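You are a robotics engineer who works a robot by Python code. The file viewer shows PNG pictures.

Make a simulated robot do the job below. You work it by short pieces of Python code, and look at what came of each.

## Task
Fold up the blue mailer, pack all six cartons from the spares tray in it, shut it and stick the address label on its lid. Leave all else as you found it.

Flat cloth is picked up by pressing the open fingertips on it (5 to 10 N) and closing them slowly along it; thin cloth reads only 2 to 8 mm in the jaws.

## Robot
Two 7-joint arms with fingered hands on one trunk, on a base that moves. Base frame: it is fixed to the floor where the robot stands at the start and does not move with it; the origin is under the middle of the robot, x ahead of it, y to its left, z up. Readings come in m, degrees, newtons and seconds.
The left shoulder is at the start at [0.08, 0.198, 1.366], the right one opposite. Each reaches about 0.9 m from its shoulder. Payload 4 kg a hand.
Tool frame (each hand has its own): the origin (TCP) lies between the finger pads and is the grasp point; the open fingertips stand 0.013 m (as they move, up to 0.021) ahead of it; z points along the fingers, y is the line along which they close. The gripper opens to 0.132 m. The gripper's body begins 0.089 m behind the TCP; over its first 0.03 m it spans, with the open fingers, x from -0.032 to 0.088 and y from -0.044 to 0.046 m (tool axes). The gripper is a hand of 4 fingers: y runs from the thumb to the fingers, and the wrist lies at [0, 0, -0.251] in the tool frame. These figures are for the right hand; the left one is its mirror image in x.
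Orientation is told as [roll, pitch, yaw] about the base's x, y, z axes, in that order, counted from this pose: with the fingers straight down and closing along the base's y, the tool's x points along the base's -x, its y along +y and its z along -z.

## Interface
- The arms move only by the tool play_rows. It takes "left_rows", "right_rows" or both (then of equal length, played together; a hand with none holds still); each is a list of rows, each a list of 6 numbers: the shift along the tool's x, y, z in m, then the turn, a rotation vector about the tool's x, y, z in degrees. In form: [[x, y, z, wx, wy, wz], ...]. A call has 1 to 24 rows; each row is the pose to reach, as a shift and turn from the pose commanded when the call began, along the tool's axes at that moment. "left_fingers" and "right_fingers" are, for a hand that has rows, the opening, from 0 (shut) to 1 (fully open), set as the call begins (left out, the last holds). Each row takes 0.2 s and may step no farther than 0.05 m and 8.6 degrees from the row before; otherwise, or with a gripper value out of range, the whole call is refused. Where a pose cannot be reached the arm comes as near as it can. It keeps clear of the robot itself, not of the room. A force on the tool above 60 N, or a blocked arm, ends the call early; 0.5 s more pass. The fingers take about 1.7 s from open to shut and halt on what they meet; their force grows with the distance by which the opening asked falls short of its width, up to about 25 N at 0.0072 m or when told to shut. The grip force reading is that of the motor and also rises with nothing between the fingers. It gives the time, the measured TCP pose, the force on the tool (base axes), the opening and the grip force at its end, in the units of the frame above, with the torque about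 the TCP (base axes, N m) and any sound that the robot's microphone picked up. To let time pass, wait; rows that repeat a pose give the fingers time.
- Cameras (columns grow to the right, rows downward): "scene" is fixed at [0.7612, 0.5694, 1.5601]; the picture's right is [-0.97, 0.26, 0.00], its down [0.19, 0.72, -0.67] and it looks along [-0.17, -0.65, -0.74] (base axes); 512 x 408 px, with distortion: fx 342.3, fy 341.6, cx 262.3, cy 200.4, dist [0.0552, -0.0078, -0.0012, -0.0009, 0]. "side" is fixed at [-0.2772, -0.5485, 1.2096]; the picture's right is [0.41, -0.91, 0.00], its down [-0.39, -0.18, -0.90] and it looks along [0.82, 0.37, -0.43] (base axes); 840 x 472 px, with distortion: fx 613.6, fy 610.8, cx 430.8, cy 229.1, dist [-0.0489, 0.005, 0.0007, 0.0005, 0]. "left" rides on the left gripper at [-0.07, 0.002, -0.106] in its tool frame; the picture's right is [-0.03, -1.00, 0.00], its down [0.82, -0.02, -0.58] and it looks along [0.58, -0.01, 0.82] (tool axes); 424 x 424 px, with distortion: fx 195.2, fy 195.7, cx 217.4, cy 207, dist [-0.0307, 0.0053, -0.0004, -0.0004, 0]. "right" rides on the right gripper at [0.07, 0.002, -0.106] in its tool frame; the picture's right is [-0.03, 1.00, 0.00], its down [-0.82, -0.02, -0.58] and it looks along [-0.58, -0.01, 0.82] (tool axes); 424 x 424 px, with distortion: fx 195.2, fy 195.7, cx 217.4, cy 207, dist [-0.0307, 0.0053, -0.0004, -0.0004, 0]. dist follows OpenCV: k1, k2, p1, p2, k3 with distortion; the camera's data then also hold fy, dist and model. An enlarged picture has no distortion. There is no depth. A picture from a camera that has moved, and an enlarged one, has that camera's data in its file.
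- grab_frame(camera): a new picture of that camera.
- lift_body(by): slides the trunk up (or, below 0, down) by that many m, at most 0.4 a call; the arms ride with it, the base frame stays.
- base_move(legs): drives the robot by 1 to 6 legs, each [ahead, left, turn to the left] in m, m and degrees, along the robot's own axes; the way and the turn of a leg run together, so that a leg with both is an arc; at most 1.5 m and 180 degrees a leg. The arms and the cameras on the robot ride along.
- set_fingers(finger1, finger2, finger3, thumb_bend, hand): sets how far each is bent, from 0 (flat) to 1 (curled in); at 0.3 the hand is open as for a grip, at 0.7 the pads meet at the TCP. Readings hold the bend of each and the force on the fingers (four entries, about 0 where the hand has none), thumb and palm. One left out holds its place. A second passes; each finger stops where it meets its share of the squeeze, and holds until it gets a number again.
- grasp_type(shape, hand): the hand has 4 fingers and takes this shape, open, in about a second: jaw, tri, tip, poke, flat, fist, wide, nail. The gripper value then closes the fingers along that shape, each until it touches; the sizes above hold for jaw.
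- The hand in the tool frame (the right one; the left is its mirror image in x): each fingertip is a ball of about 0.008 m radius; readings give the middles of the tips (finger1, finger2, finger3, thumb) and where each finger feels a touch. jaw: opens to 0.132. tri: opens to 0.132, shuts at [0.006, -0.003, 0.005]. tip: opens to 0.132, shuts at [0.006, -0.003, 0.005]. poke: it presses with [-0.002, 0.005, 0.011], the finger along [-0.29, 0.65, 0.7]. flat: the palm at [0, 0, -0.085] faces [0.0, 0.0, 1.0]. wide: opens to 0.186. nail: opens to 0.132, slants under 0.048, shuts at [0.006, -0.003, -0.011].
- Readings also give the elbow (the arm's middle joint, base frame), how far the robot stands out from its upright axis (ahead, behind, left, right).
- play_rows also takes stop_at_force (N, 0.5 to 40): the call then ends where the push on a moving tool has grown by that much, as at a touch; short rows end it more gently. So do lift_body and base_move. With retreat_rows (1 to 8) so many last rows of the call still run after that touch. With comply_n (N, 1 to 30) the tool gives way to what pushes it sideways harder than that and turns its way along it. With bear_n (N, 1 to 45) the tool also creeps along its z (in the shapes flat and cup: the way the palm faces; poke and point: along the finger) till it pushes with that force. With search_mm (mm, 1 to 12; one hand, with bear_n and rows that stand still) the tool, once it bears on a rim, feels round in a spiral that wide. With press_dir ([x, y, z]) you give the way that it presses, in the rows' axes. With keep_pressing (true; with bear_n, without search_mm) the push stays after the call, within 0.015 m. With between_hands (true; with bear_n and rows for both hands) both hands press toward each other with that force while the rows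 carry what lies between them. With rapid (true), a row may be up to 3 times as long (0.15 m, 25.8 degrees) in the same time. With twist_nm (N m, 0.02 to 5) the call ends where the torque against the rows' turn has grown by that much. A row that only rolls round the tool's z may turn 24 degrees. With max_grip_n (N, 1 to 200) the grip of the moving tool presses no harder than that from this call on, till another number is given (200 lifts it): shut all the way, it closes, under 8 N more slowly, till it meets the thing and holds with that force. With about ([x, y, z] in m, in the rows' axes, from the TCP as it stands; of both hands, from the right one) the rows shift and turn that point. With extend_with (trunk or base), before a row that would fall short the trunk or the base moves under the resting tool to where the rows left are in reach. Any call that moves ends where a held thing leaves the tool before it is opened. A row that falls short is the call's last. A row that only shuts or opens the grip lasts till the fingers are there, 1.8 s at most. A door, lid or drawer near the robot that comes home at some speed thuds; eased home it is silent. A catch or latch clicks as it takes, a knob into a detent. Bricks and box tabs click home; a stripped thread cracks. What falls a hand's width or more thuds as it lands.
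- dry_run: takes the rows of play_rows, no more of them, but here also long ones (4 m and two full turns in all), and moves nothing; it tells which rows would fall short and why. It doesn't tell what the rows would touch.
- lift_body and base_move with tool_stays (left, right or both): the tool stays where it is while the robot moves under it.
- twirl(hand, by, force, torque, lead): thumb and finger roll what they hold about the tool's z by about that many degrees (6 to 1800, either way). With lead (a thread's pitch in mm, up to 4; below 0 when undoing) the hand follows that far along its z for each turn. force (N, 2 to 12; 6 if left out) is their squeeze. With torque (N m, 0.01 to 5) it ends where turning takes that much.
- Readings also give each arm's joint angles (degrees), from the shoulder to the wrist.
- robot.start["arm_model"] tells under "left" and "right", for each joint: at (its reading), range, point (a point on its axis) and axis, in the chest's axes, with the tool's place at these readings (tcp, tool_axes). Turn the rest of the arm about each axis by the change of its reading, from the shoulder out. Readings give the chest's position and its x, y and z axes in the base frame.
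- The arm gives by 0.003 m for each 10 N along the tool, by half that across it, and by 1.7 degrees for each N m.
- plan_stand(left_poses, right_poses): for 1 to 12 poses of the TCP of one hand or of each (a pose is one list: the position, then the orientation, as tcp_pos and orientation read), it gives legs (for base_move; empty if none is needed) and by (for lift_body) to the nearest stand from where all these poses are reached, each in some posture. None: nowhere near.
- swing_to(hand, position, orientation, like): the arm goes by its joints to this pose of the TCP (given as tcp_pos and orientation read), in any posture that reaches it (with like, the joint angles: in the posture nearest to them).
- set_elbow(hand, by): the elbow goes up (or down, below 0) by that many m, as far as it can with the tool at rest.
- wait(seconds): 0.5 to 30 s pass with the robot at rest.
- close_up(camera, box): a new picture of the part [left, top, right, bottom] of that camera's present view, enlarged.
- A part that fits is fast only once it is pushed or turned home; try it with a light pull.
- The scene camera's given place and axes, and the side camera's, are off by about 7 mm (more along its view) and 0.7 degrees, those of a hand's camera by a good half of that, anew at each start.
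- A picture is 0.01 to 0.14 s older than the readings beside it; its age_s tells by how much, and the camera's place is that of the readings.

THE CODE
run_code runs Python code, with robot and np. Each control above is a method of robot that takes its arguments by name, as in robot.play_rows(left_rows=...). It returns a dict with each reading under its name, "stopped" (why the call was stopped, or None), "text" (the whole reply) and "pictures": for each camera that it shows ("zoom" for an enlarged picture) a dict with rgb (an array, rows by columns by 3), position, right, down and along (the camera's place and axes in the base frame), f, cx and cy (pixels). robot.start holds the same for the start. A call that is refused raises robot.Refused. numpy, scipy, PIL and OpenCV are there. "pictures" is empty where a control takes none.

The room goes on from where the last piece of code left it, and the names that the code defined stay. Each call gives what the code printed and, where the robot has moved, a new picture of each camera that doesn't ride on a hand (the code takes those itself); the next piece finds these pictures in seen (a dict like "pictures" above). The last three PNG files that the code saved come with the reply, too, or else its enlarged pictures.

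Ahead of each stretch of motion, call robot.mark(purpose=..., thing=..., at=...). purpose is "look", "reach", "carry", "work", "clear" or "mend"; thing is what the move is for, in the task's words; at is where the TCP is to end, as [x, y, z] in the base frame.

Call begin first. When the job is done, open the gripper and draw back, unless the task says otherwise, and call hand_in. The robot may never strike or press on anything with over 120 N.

Request:
begin()

```text
The code runs in /workdir/runs/start0.
time_s: 0.0
left_tcp_pos: [0.3581, 0.2874, 0.9304]
left_orientation: [0.0, 0.0, 0.0]
left_wrist_force: [0.2, -0.6, 0.1]
left_ft_torque: [-0.01, -0.02, 0.02]
left_opening: 0.1321
left_grasp_force: 0.1
left_shape: jaw
left_bend: [0.3, 0.3, 0.3, 0.3]
left_finger forces: [0.0, 0.0, 0.1, 0.1, 0.0, 0.0]
left_fingertips: [[-0.0182, 0.0741, 0.0049], [0.0174, 0.0746, 0.0051], [0.0178, -0.0737, 0.0052], [-0.0176, -0.0743, 0.0048]]
left_joint angles: [18.1, -41.5, 67.1, 86.1, 121.6, 145.8, -166.5]
left_elbow: [0.0751, 0.1979, 1.1036]
right_tcp_pos: [0.1907, -0.4675, 0.9312]
right_orientation: [0.0, 0.0, 0.1]
right_wrist_force: [0.2, 0.2, 0.2]
right_ft_torque: [0.03, 0.01, 0.0]
right_opening: 0.1321
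right_grasp_force: 0.2
right_shape: jaw
right_bend: [0.3, 0.3, 0.3, 0.3]
right_finger forces: [0.1, 0.0, 0.1, 0.0, 0.0, 0.1]
right_fingertips: [[0.018, 0.0742, 0.005], [-0.0184, 0.0746, 0.0052], [-0.0181, -0.074, 0.005], [0.0178, -0.0739, 0.0051]]
right_joint angles: [67.8, -40.0, 64.9, 87.8, 120.0, 147.8, -37.8]
right_elbow: [0.0761, -0.1917, 1.1003]
trunk travel left (down, up): [-0.775, 0.065]
robot x, y, heading: [-0.0005, 0.0011, -0.3]
stands out: [0.452, 0.275, 0.371, 0.55]
chest position: [0.0001, -0.0006, 1.3647]
chest axes: [[1.0, 0.0, -0.0007], [0.0, 1.0, 0.0003], [0.0007, -0.0003, 1.0]]
at 0 s; pictures: scene, side
```

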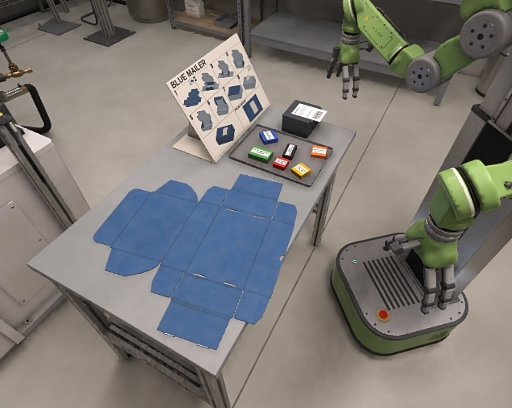

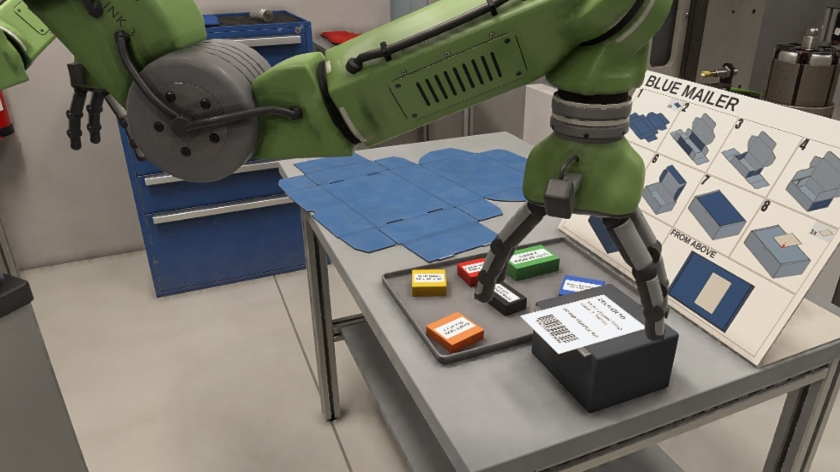

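```python
import numpy as np, cv2, os
from PIL import Image
print(robot.start.keys())
print(robot.start['arm_model'])
for k,v in robot.start['pictures'].items():
    print(k,{a:b for a,b in v.items() if a!='rgb'})
def save(p,name,scale=1):
    im=Image.fromarray(p['rgb'] if isinstance(p,dict) else p)
    if scale!=1: im=im.resize((int(im.width*scale),int(im.height*scale)),Image.LANCZOS)
    im.save(name)
r=robot.close_up(camera='scene',box=[160,25,290,165]); z=r['pictures']['zoom']; print(r['text']); print(z['rgb'].shape); save(z,'a1.png')
r=robot.close_up(camera='side',box=[580,60,840,370]); z=r['pictures']['zoom']; save(z,'a2.png')
r=robot.close_up(camera='scene',box=[80,160,310,360]); z=r['pictures']['zoom']; save(z,'a3.png');print({a:b for a,b in z.items() if a!='rgb'})
```

```text
dict_keys(['stopped', 'text', 'time_s', 'left_tcp_pos', 'left_orientation', 'left_wrist_force', 'left_ft_torque', 'left_opening', 'left_grasp_force', 'left_shape', 'left_bend', 'left_finger forces', 'left_fingertips', 'left_joint angles', 'left_elbow', 'right_tcp_pos', 'right_orientation', 'right_wrist_force', 'right_ft_torque', 'right_opening', 'right_grasp_force', 'right_shape', 'right_bend', 'right_finger forces', 'right_fingertips', 'right_joint angles', 'right_elbow', 'trunk travel left (down, up)', 'robot x, y, heading', 'stands out', 'chest position', 'chest axes', 'pictures', 'arm_model'])
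{'left': {'at': [18.1, -41.47, 67.11, 86.09, 121.63, 145.77, -166.47], 'range': [[-107.0, 107.0], [-66.0, 124.0], [-26.0, 95.0], [2.0, 147.0], [-164.0, 164.0], [-164.0, 164.0], [-172.0, 172.0]], 'point': [[0.079, 0.1979, 0.1002], [0.0791, 0.1979, 0.0001], [-0.0265, 0.1633, -0.1258], [0.0735, 0.1959, -0.2615], [0.1724, 0.2283, -0.2588], [0.3555, 0.2882, -0.1819], [0.3556, 0.2881, -0.2519]], 'axis': [[-0.0007, 0.0003, 1.0], [0.3107, -0.9505, 0.0005], [0.3107, -0.9505, 0.0005], [0.3107, -0.9505, 0.0005], [-0.8827, -0.2887, -0.3707], [-0.8425, 0.2026, 0.4991], [-0.0012, 0.0004, 1.0]], 'slides': [False, False, False, False, False, False, False], 'tcp': [0.3558, 0.2881, -0.4332], 'tool_axes': [[-1.0, -0.0002, -0.0012], [-0.0002, 1.0, -0.0004], [0.0012, -0.0004, -1.0]]}, 'right': {'at': [67.84, -40.04, 64.88, 87.77, 120.0, 147.79, -37.84], 'range': [[-107.0, 107.0], [-66.0, 124.0], [-26.0, 95.0], [2.0, 147.0], [-164.0, 164.0], [-164.0, 164.0], [-172.0, 172.0]], 'point': [[0.079, -0.1971, 0.1003], [0.0791, -0.1972, 0.0002], [0.0384, -0.0971, -0.1284], [0.0775, -0.1928, -0.2656], [0.1167, -0.2891, -0.2613], [0.1889, -0.4665, -0.1814], [0.1889, -0.4665, -0.2514]], 'axis': [[0.0007, -0.0003, -1.0], [-0.9261, -0.3772, -0.0005], [-0.9261, -0.3772, -0.0005], [-0.9261, -0.3772, -0.0005], [0.3479, -0.8549, 0.3849], [0.6842, -0.5314, -0.4994], [0.0008, -0.0004, -1.0]], 'slides': [False, False, False, False, False, False, False], 'tcp': [0.1891, -0.4666, -0.4328], 'tool_axes': [[-1.0, 0.0, -0.0008], [0.0, 1.0, -0.0004], [0.0008, -0.0004, -1.0]]}}
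scene {'position': array([0.7612, 0.5694, 1.5601]), 'right': array([-0.9661,  0.258 ,  0.    ]), 'down': array([ 0.1915,  0.717 , -0.6702]), 'along': array([-0.1729, -0.6475, -0.7422]), 'f': 342.3, 'cx': 262.3, 'cy': 200.4, 'fy': 341.6, 'dist': array([ 0.0552, -0.0078, -0.0012, -0.0009,  0.    ]), 'model': 'radial', 'age_s': 0.043}
right {'position': array([ 0.1196, -0.4644,  1.0389]), 'right': array([ 2.560e-02,  9.997e-01, -8.000e-04]), 'down': array([ 0.816 , -0.0205,  0.5777]), 'along': array([ 0.5775, -0.0154, -0.8162]), 'f': 195.2, 'cx': 217.4, 'cy': 207.0, 'fy': 195.7, 'dist': array([-0.0307,  0.0053, -0.0004, -0.0004,  0.    ]), 'model': 'radial', 'age_s': 0.033}
left {'position': array([0.4255, 0.2888, 1.0386]), 'right': array([ 2.570e-02, -9.997e-01,  5.000e-04]), 'down': array([-0.8151, -0.0206,  0.579 ]), 'along': array([-0.5788, -0.0153, -0.8153]), 'f': 195.2, 'cx': 217.4, 'cy': 207.0, 'fy': 195.7, 'dist': array([-0.0307,  0.0053, -0.0004, -0.0004,  0.    ]), 'model': 'radial', 'age_s': 0.02}
side {'position': array([-0.2772, -0.5485,  1.2096]), 'right': array([ 0.4112, -0.9115,  0.    ]), 'down': array([-0.3907, -0.1762, -0.9035]), 'along': array([ 0.8236,  0.3715, -0.4286]), 'f': 613.6, 'cx': 430.8, 'cy': 229.1, 'fy': 610.8, 'dist': array([-0.0489,  0.005 ,  0.0007,  0.0005,  0.    ]), 'model': 'radial', 'age_s': 0.04}
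2.97 times; it has an f, cx and cy of its own
(410, 512, 3)
{'position': array([0.7612, 0.5694, 1.5601]), 'right': array([-0.9661,  0.258 ,  0.    ]), 'down': array([ 0.1915,  0.717 , -0.6702]), 'along': array([-0.1729, -0.6475, -0.7422]), 'f': 705.9, 'cx': 391.7, 'cy': 83.2, 'age_s': 0.043}
at 0 s; pictures: a1.png, a2.png, a3.png
```

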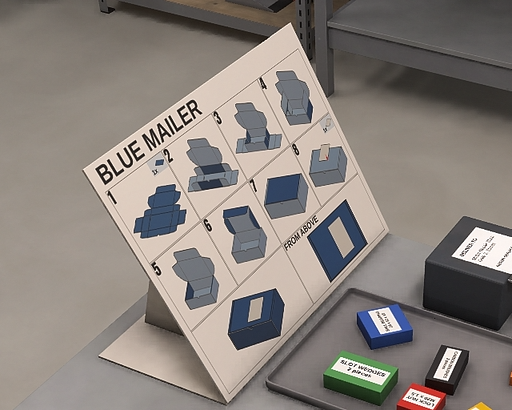

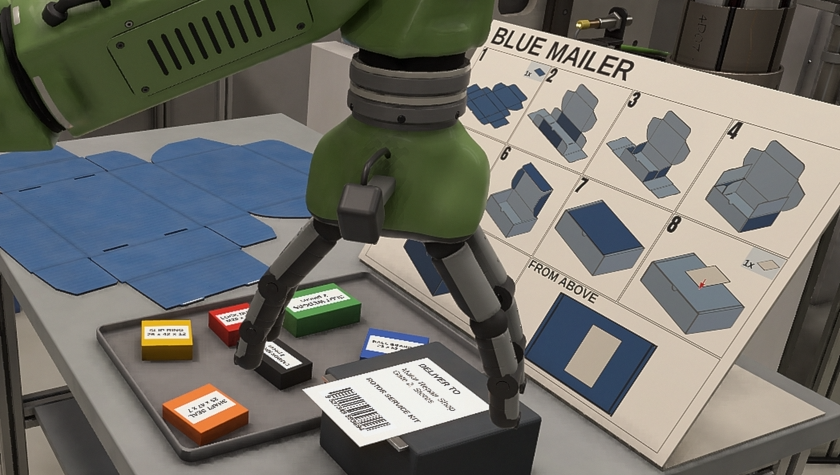

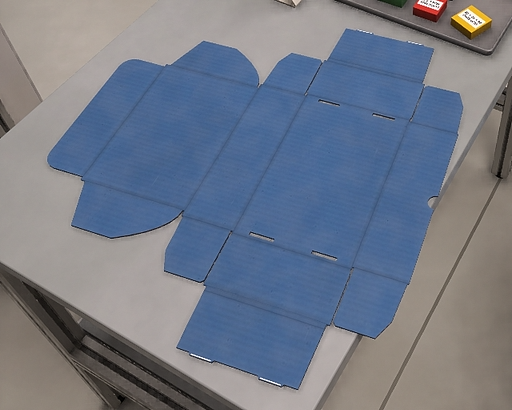

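```python
def zoom(cam,box,name,scale=1):
    r=robot.close_up(camera=cam,box=box); z=r['pictures']['zoom']; save(z,name,scale); return z
z=zoom('side',[620,70,760,165],'a1.png',1.5)
z=zoom('side',[700,100,840,230],'a2.png',1.5)
z=zoom('side',[620,150,840,340],'a3.png',1.5)
```

```text
at 0 s; pictures: a1.png, a2.png, a3.png
```

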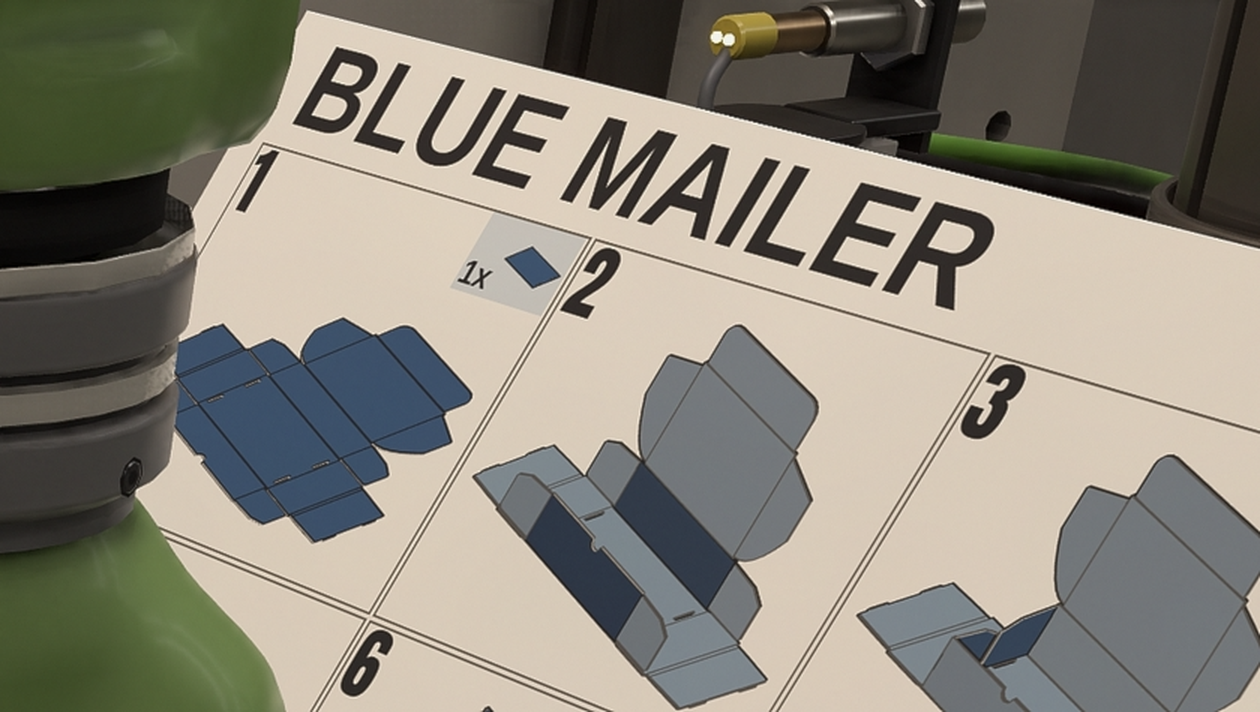

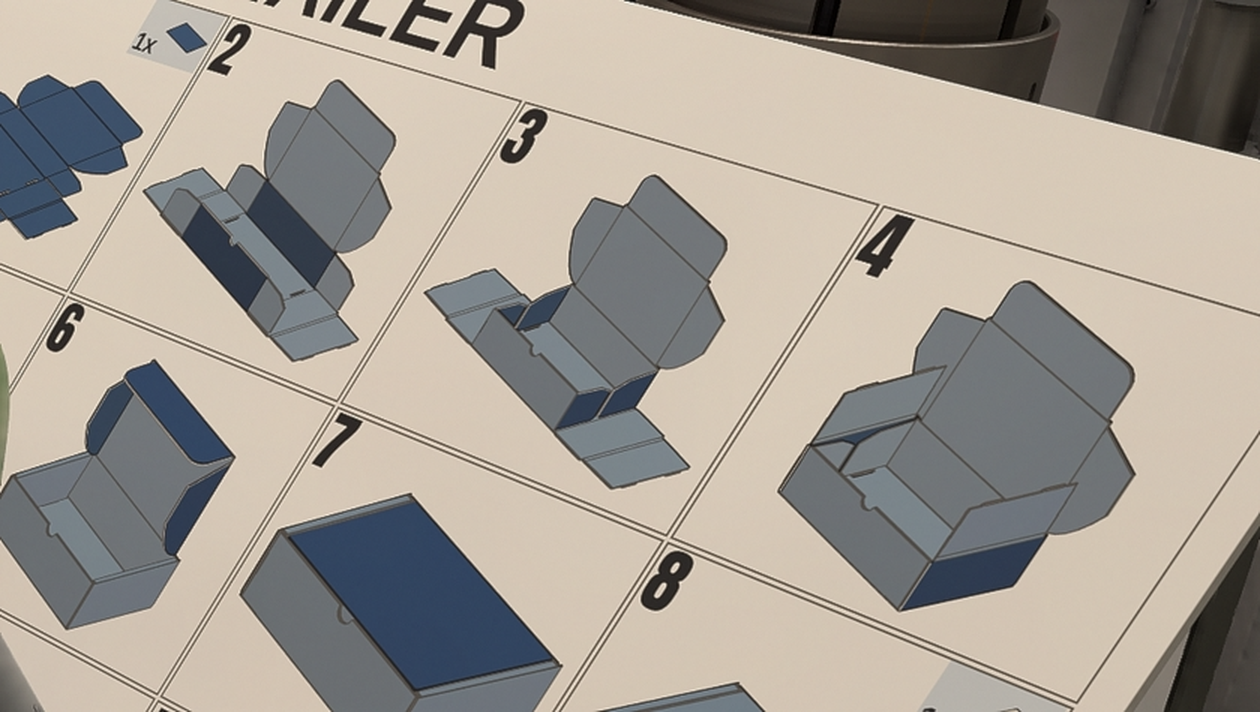

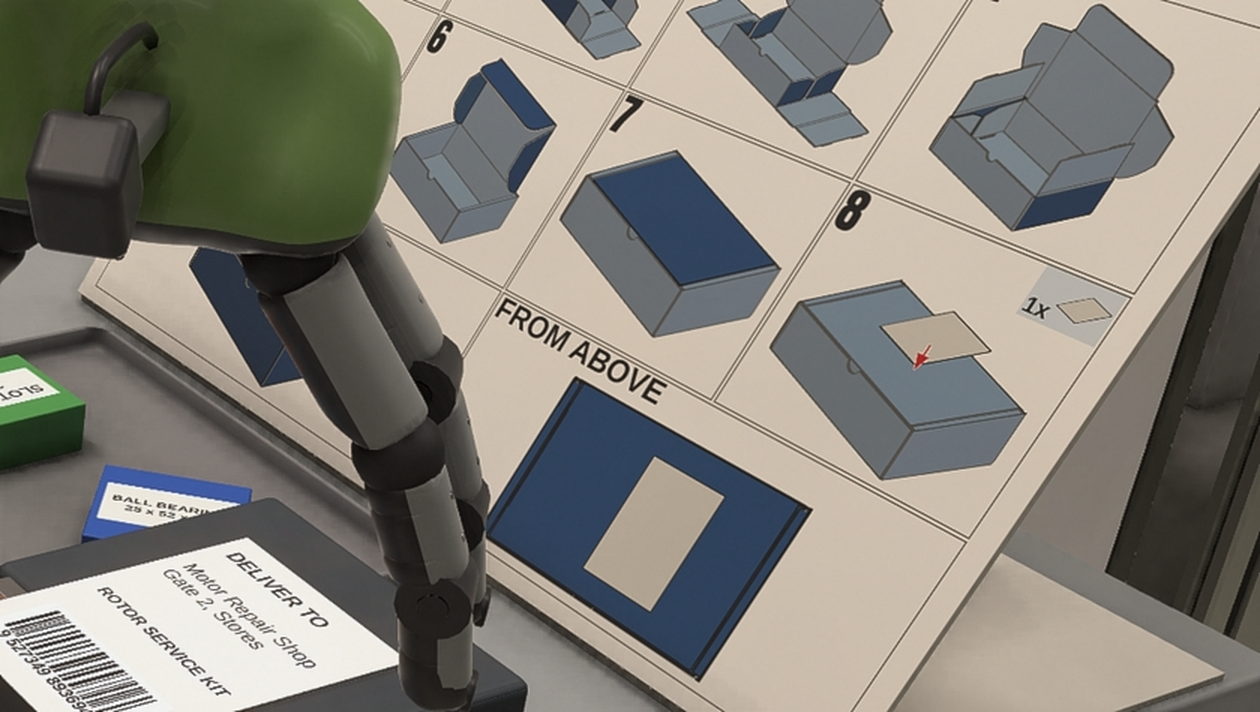

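```python
z=zoom('scene',[175,50,245,115],'a1.png',2)
z=zoom('scene',[190,85,270,160],'a2.png',2)
r=robot.grab_frame(camera='right'); save(r['pictures']['right'],'a3.png',2)
```

```text
at 0 s; pictures: a1.png, a2.png, a3.png
```

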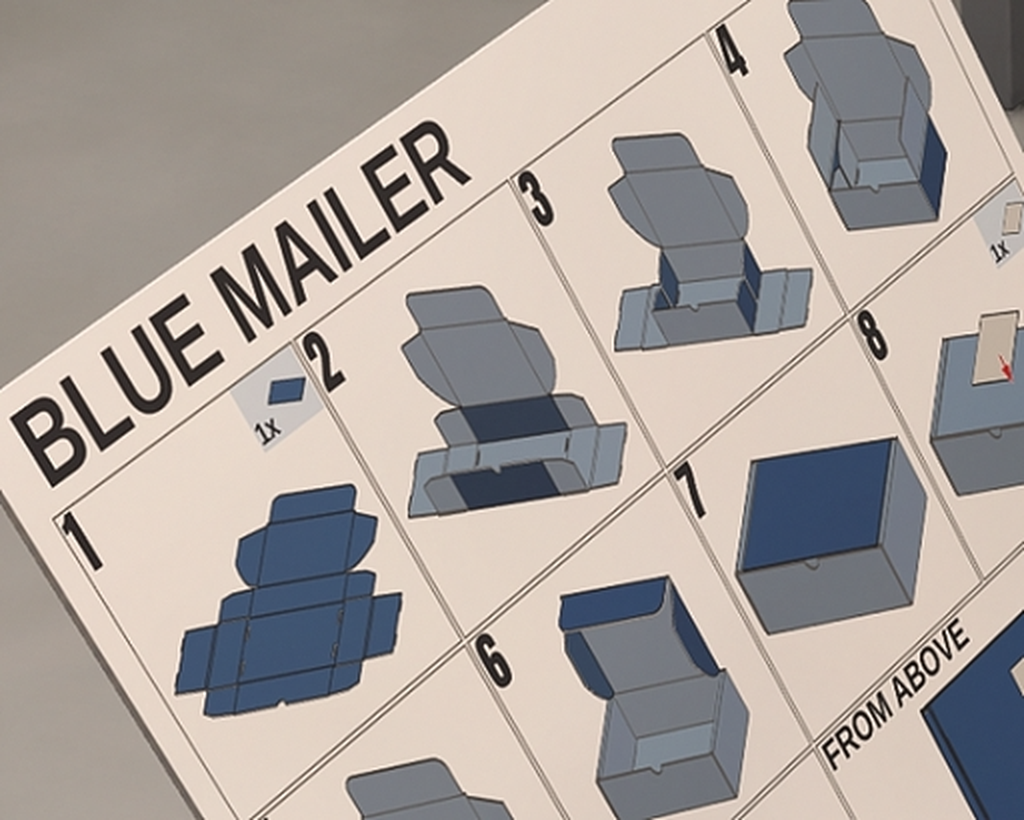

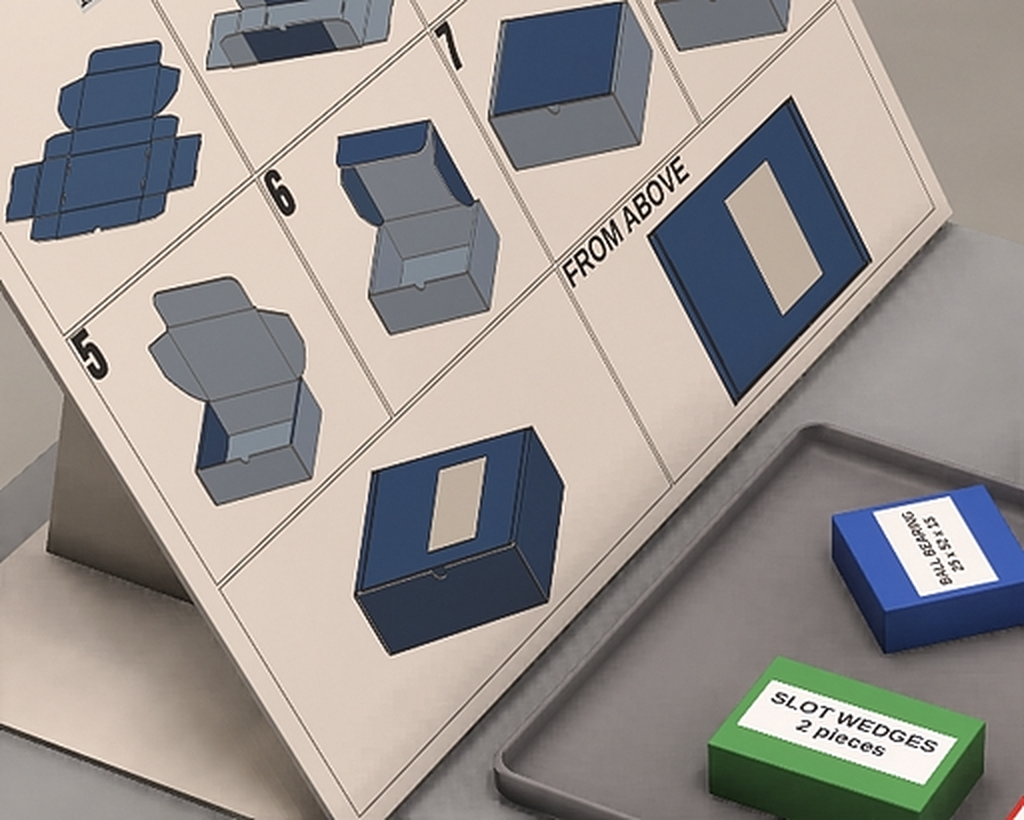

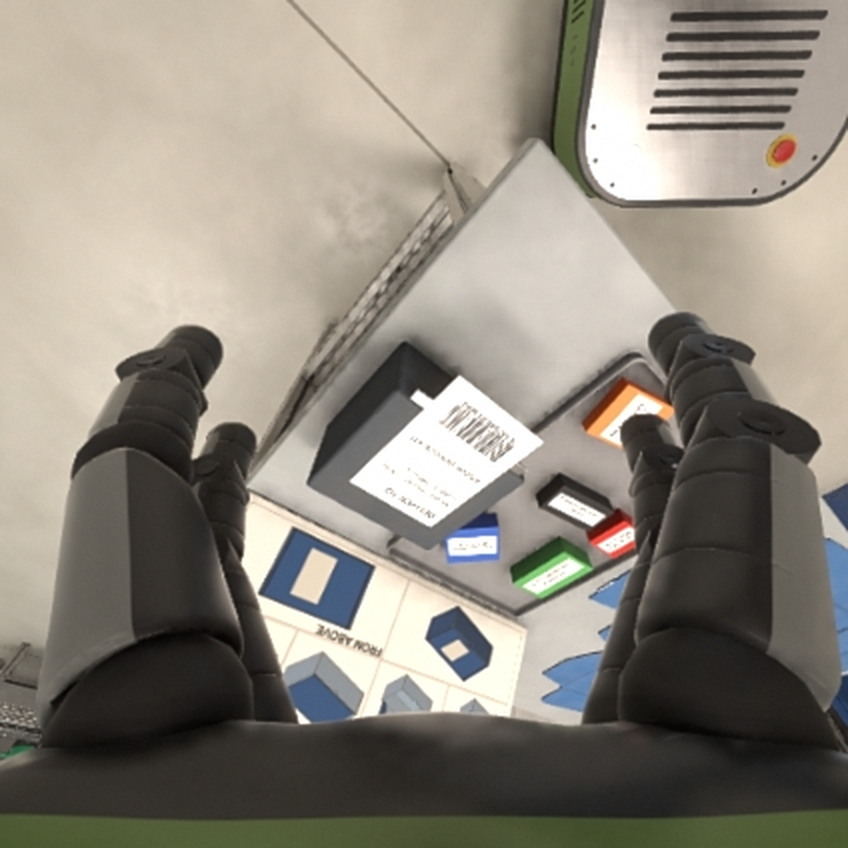

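```python
def ray(p,u,v):
    if 'dist' in p and p['dist'] is not None:
        K=np.array([[p['f'],0,p['cx']],[0,p.get('fy',p['f']),p['cy']],[0,0,1]])
        x,y=cv2.undistortPoints(np.array([[[u,v]]],float),K,np.array(p['dist'],float))[0,0]
    else:
        x=(u-p['cx'])/p['f']; y=(v-p['cy'])/p['f']
    d=p['along']+x*p['right']+y*p['down']
    return np.array(p['position'],float),d/np.linalg.norm(d)
def onz(p,u,v,z):
    o,d=ray(p,u,v); return o+d*(z-o[2])/d[2]
def tri(*obs):
    A=np.zeros((3,3));b=np.zeros(3);rs=[ray(*o) for o in obs]
    for o,d in rs:
        M=np.eye(3)-np.outer(d,d);A+=M;b+=M@o
    X=np.linalg.solve(A,b)
    return X,[float(np.linalg.norm(np.cross(X-o,d))) for o,d in rs]
def proj(p,X):
    X=np.atleast_2d(X)-p['position']
    c=np.stack([X@p['right'],X@p['down'],X@p['along']],1)
    x=c[:,0]/c[:,2];y=c[:,1]/c[:,2]
    if 'dist' in p and p['dist'] is not None:
        k1,k2,p1,p2,k3=p['dist'];r2=x*x+y*y;f=1+k1*r2+k2*r2*r2+k3*r2**3
        x,y=x*f+2*p1*x*y+p2*(r2+2*x*x),y*f+p1*(r2+2*y*y)+2*p2*x*y
    return np.stack([p['cx']+p['f']*x,p['cy']+p.get('fy',p['f'])*y],1)
np.set_printoptions(precision=4,suppress=True,linewidth=160)
Z={}
Z['s1']=zoom('side',[270,130,420,215],'a1.png',1.5)
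Z['s2']=zoom('side',[310,190,510,270],'a2.png',1.5)
Z['s3']=zoom('side',[400,125,550,210],'a3.png',1.5)
```

```text
at 0 s; pictures: a1.png, a2.png, a3.png
```

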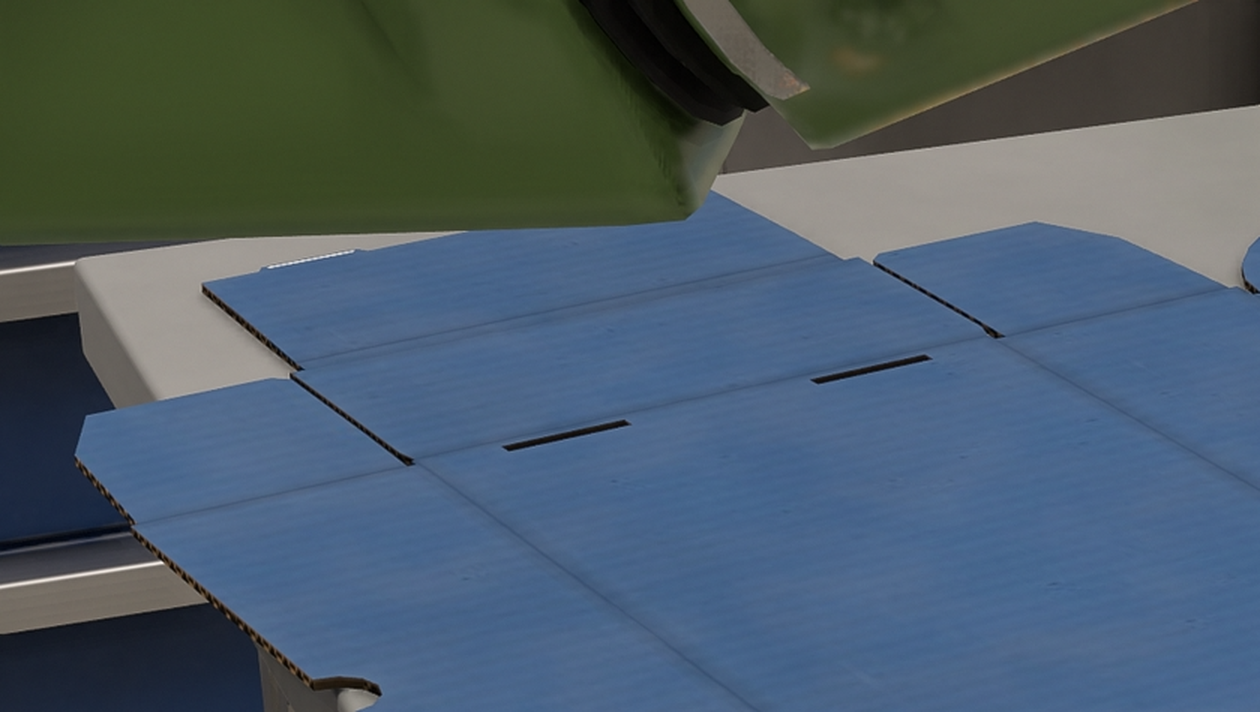

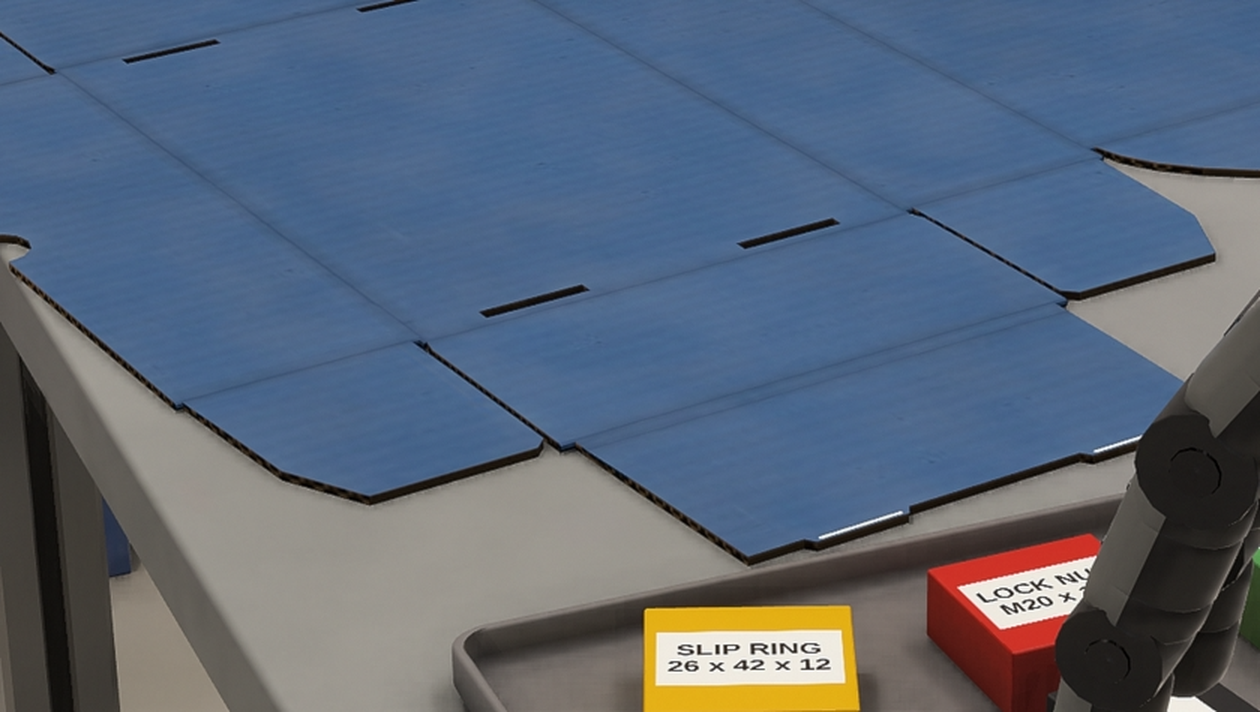

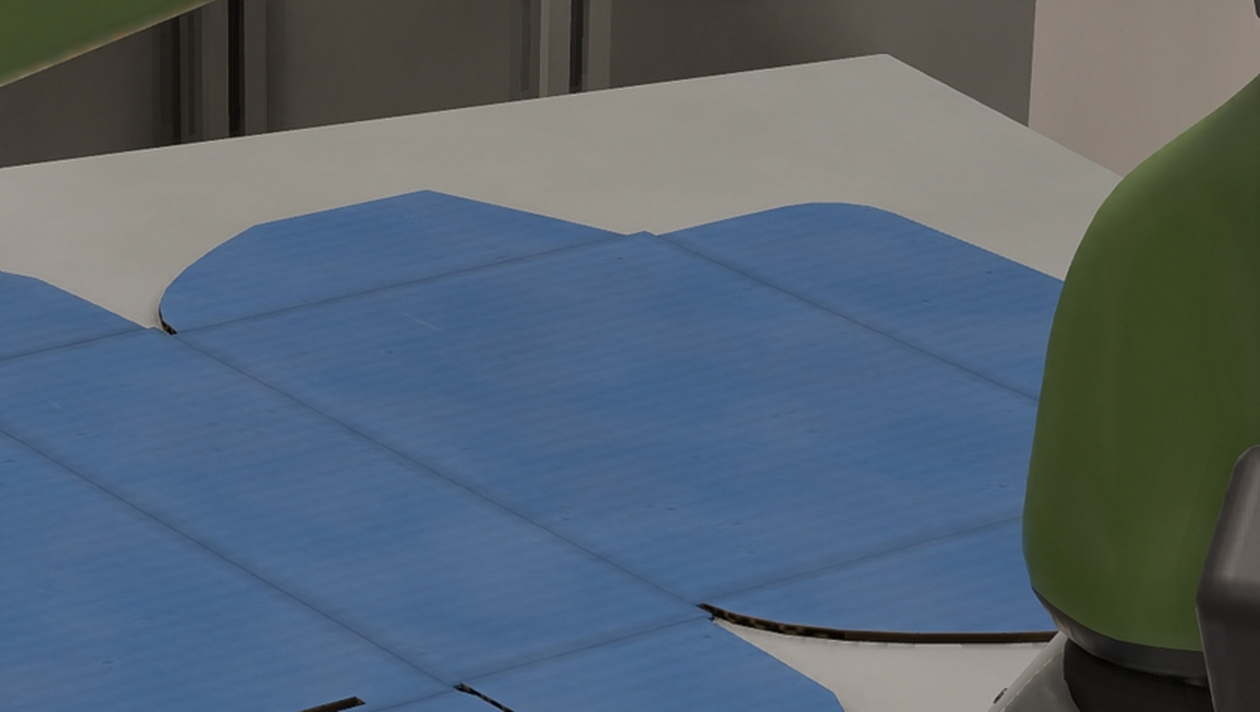

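```python
Z['c1']=zoom('scene',[190,165,305,257],'a1.png',2)
Z['c2']=zoom('scene',[145,255,280,360],'a2.png',2)
Z['c3']=zoom('scene',[85,175,215,280],'a3.png',2)
```

```text
at 0 s; pictures: a1.png, a2.png, a3.png
```

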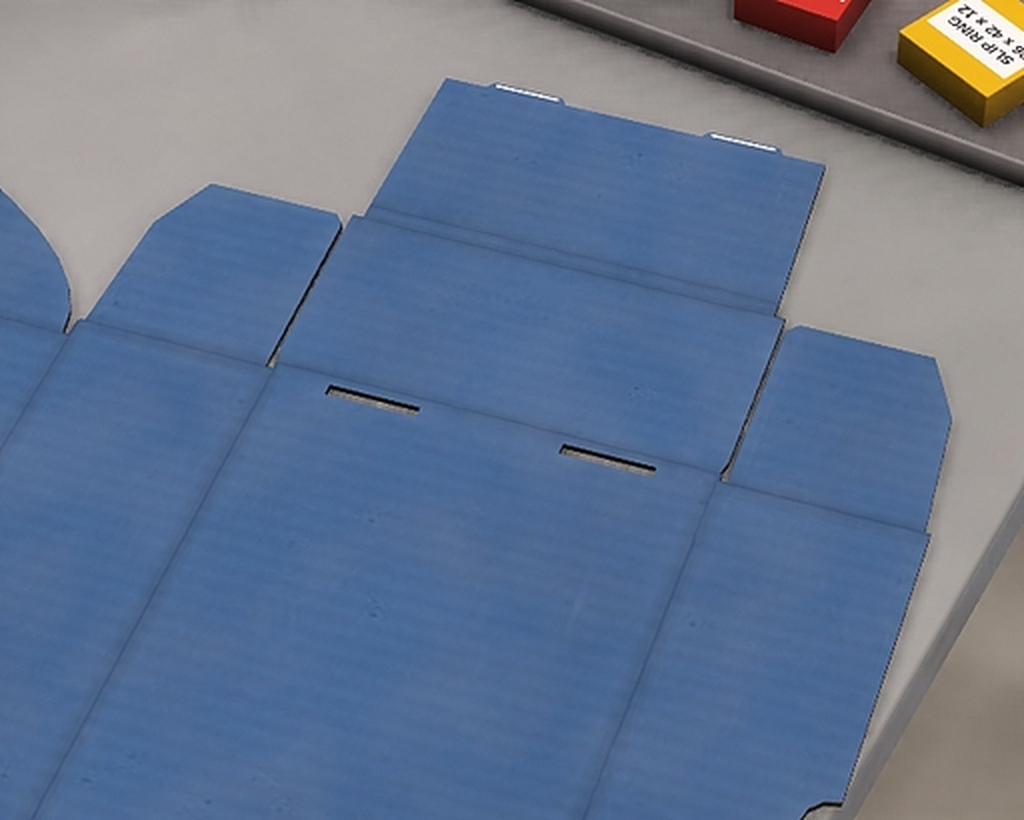

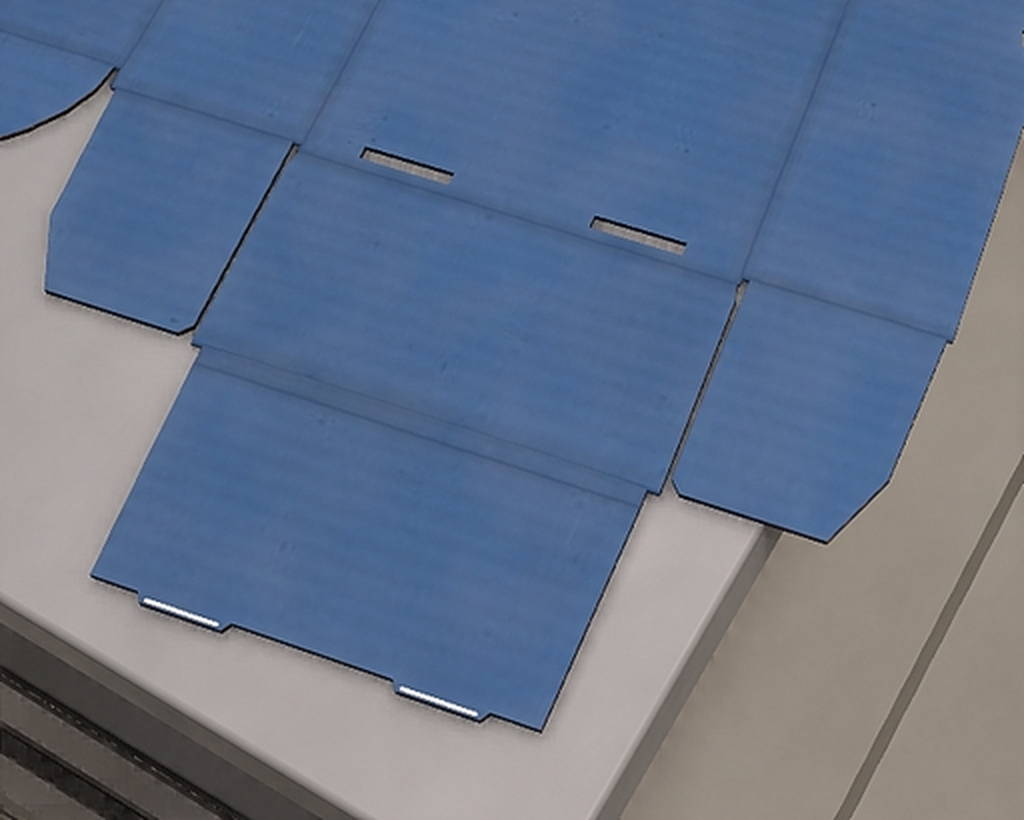

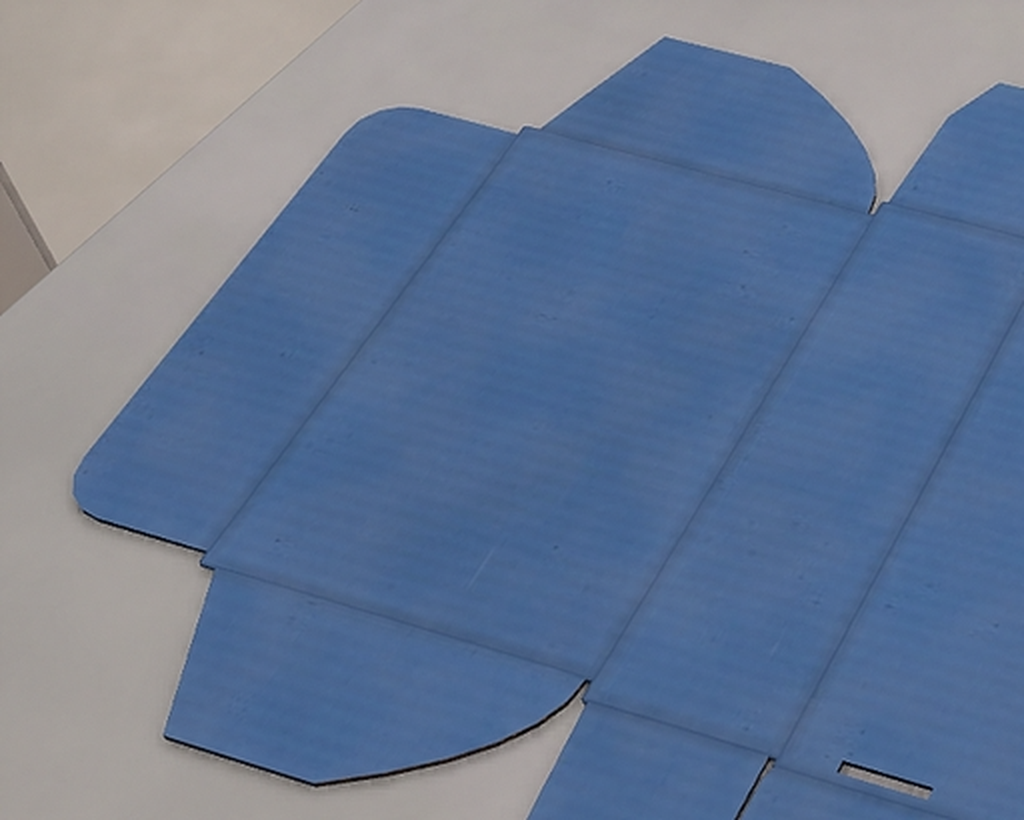

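```python
def ob(k,u,v):
    s=1.5 if k[0]=='s' else 2
    return (Z[k],(u+.5)/s-.5,(v+.5)/s-.5)
pts={
'FL':[('s1',414,462),('c2',742,282)],
'BL':[('s1',1000,337),('c2',300,147)],
'FR':[('s2',424,341),('c1',719,478)],
'BR':[('s2',912,209),('c1',272,366)],
'FLtop':[('s1',131,526),('c2',953,341)],
'FRtop':[('s2',177,404),('c1',931,535)],
'Ltip_f':[('s1',202,284),('c2',543,728)],
'Rtip_f':[('s2',750,555),('c1',826,166)],
'lidL':[('s3',646,232),('c3',202,563)],
'lidL0':[('s3',175,333),('c3',590,681)],
'lidR0':[('s3',700,603),('c3',872,213)],
'flapL':[('s3',426,190),('c3',164,735)],
'earFL':[('s1',86,416),('c2',827,541)],
'earFR':[('s2',371,495),('c1',936,358)],
'earBR':[('s2',1215,254),('c1',212,184)],
}
for k,v in pts.items():
    X,e=tri(*[ob(*o) for o in v]); print(k,X,np.round(e,4))
```

```text
FL [0.7021 0.1489 0.7502] [0.0021 0.0021]
BL [0.8407 0.058  0.7504] [0.0026 0.0026]
FR [ 0.5683 -0.0611  0.7503] [0.003 0.003]
BR [ 0.707  -0.1509  0.7511] [0.0034 0.0034]
FLtop [0.6392 0.1878 0.7499] [0.0021 0.0021]
FRtop [ 0.5064 -0.0191  0.7501] [0.0032 0.0032]
Ltip_f [0.7919 0.2764 0.7502] [0.0015 0.0015]
Rtip_f [ 0.4888 -0.196   0.7511] [0.004 0.004]
lidL [ 1.0323 -0.0762  0.7513] [0.0018 0.0018]
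lidL0 [0.8998 0.0101 0.7509] [0.0021 0.0021]
lidR0 [ 0.7745 -0.1846  0.7517] [0.0028 0.0028]
flapL [ 1.0426 -0.0045  0.7517] [0.0013 0.0013]
earFL [0.6958 0.243  0.7502] [0.0017 0.0017]
earFR [ 0.4797 -0.0938  0.7509] [0.0035 0.0035]
earBR [ 0.7121 -0.2446  0.7516] [0.0029 0.0029]
at 0 s; pictures: none, as the robot has not moved
```

```python
def rectify(ps,O,ang,urange,vrange,z,ppm,grid=0.05,lab=True):
    # picture: u (back) is up, v (left) is left
    a=np.radians(ang);U=np.array([np.cos(a),np.sin(a),0]);V=np.array([-np.sin(a),np.cos(a),0])
    us=np.arange(urange[1],urange[0],-1/ppm);vs=np.arange(vrange[1],vrange[0],-1/ppm)
    vv,uu=np.meshgrid(vs,us)
    X=np.array([O[0],O[1],z])+uu[...,None]*U+vv[...,None]*V
    out=np.zeros(uu.shape+(3,),np.uint8)
    for p in ps:
        q=proj(p,X.reshape(-1,3)).reshape(uu.shape+(2,)).astype(np.float32)
        h,w=p['rgb'].shape[:2]
        m=(q[...,0]>=0)&(q[...,0]<w-1)&(q[...,1]>=0)&(q[...,1]<h-1)&(((X-p['position'])@p['along'])>0)
        im=cv2.remap(p['rgb'],q[...,0],q[...,1],cv2.INTER_CUBIC)
        out[m]=im[m]
    if grid:
        ov=out.copy()
        for g in np.arange(np.ceil(urange[0]/grid),urange[1]/grid):
            y=int(round((urange[1]-g*grid)*ppm));cv2.line(ov,(0,y),(out.shape[1],y),(255,255,0),1)
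        for g in np.arange(np.ceil(vrange[0]/grid),vrange[1]/grid):
            x=int(round((vrange[1]-g*grid)*ppm));cv2.line(ov,(x,0),(x,out.shape[0]),(255,255,0),1)
        out=cv2.addWeighted(ov,0.3,out,0.7,0)
        for g in np.arange(np.ceil(urange[0]/grid),urange[1]/grid):
            y=int(round((urange[1]-g*grid)*ppm));cv2.putText(out,'%d'%round(g*grid*1000),(2,y-2),0,0.4,(255,0,0),1)
        for g in np.arange(np.ceil(vrange[0]/grid),vrange[1]/grid):
            x=int(round((vrange[1]-g*grid)*ppm));cv2.putText(out,'%d'%round(g*grid*1000),(x+2,12),0,0.4,(255,0,0),1)
    return out
S0=robot.start['pictures']['scene']
tiles=[S0]
for b in [[20,170,180,298],[90,130,250,258],[200,90,360,218],[200,170,360,298],[130,270,290,398]]:
    tiles.append(robot.close_up(camera='scene',box=b)['pictures']['zoom'])
tiles+= [Z['c1'],Z['c2'],Z['c3']]
O0=np.array([0.7045,-0.001]);A0=-33.0
save(rectify(tiles,O0,A0,(-0.3,0.55),(-0.85,0.45),0.7505,1000),'a1.png')
save(rectify(tiles,O0,A0,(-0.2,0.42),(-0.31,0.31),0.7505,2000,0.02),'a2.png')
```

```text
at 0 s; pictures: a1.png, a2.png
```

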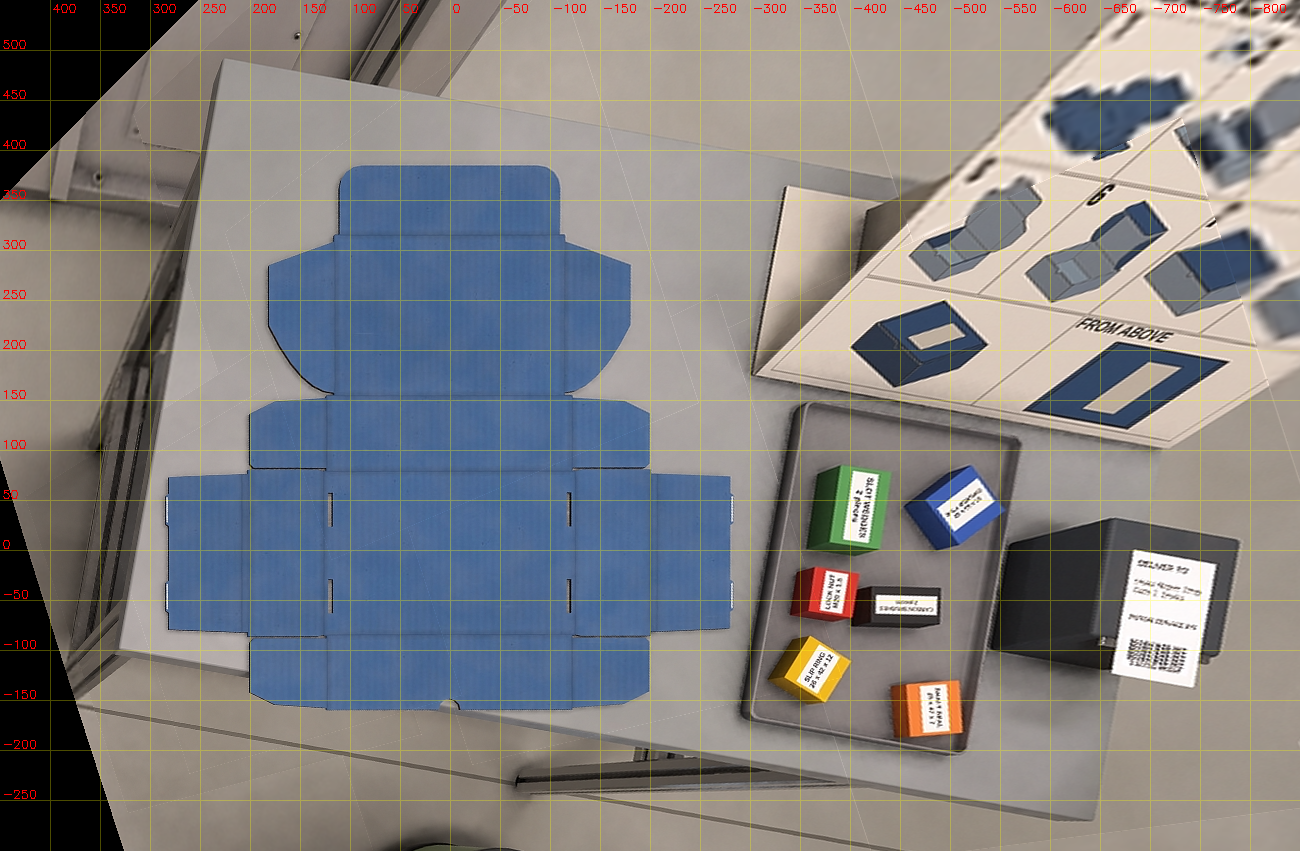

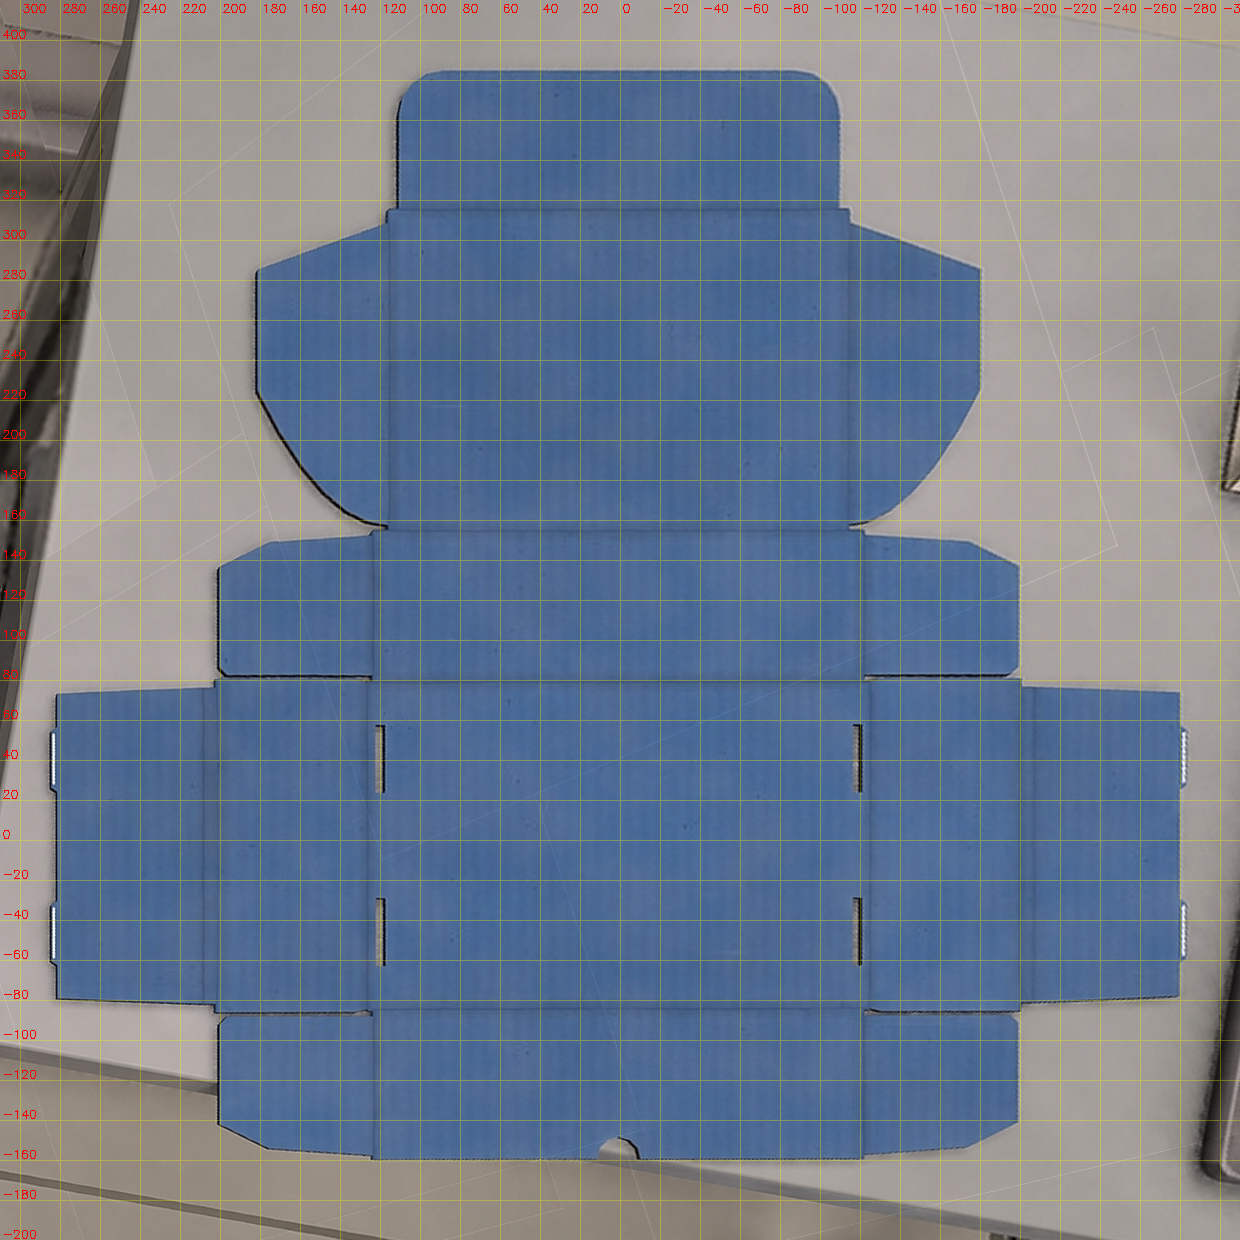

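```python
z=zoom('side',[460,180,700,350],'a1.png',1.5)
z=zoom('side',[30,40,170,160],'a2.png',1.5)
z=zoom('scene',[370,200,490,320],'a3.png',2)
```

```text
at 0 s; pictures: a1.png, a2.png, a3.png
```

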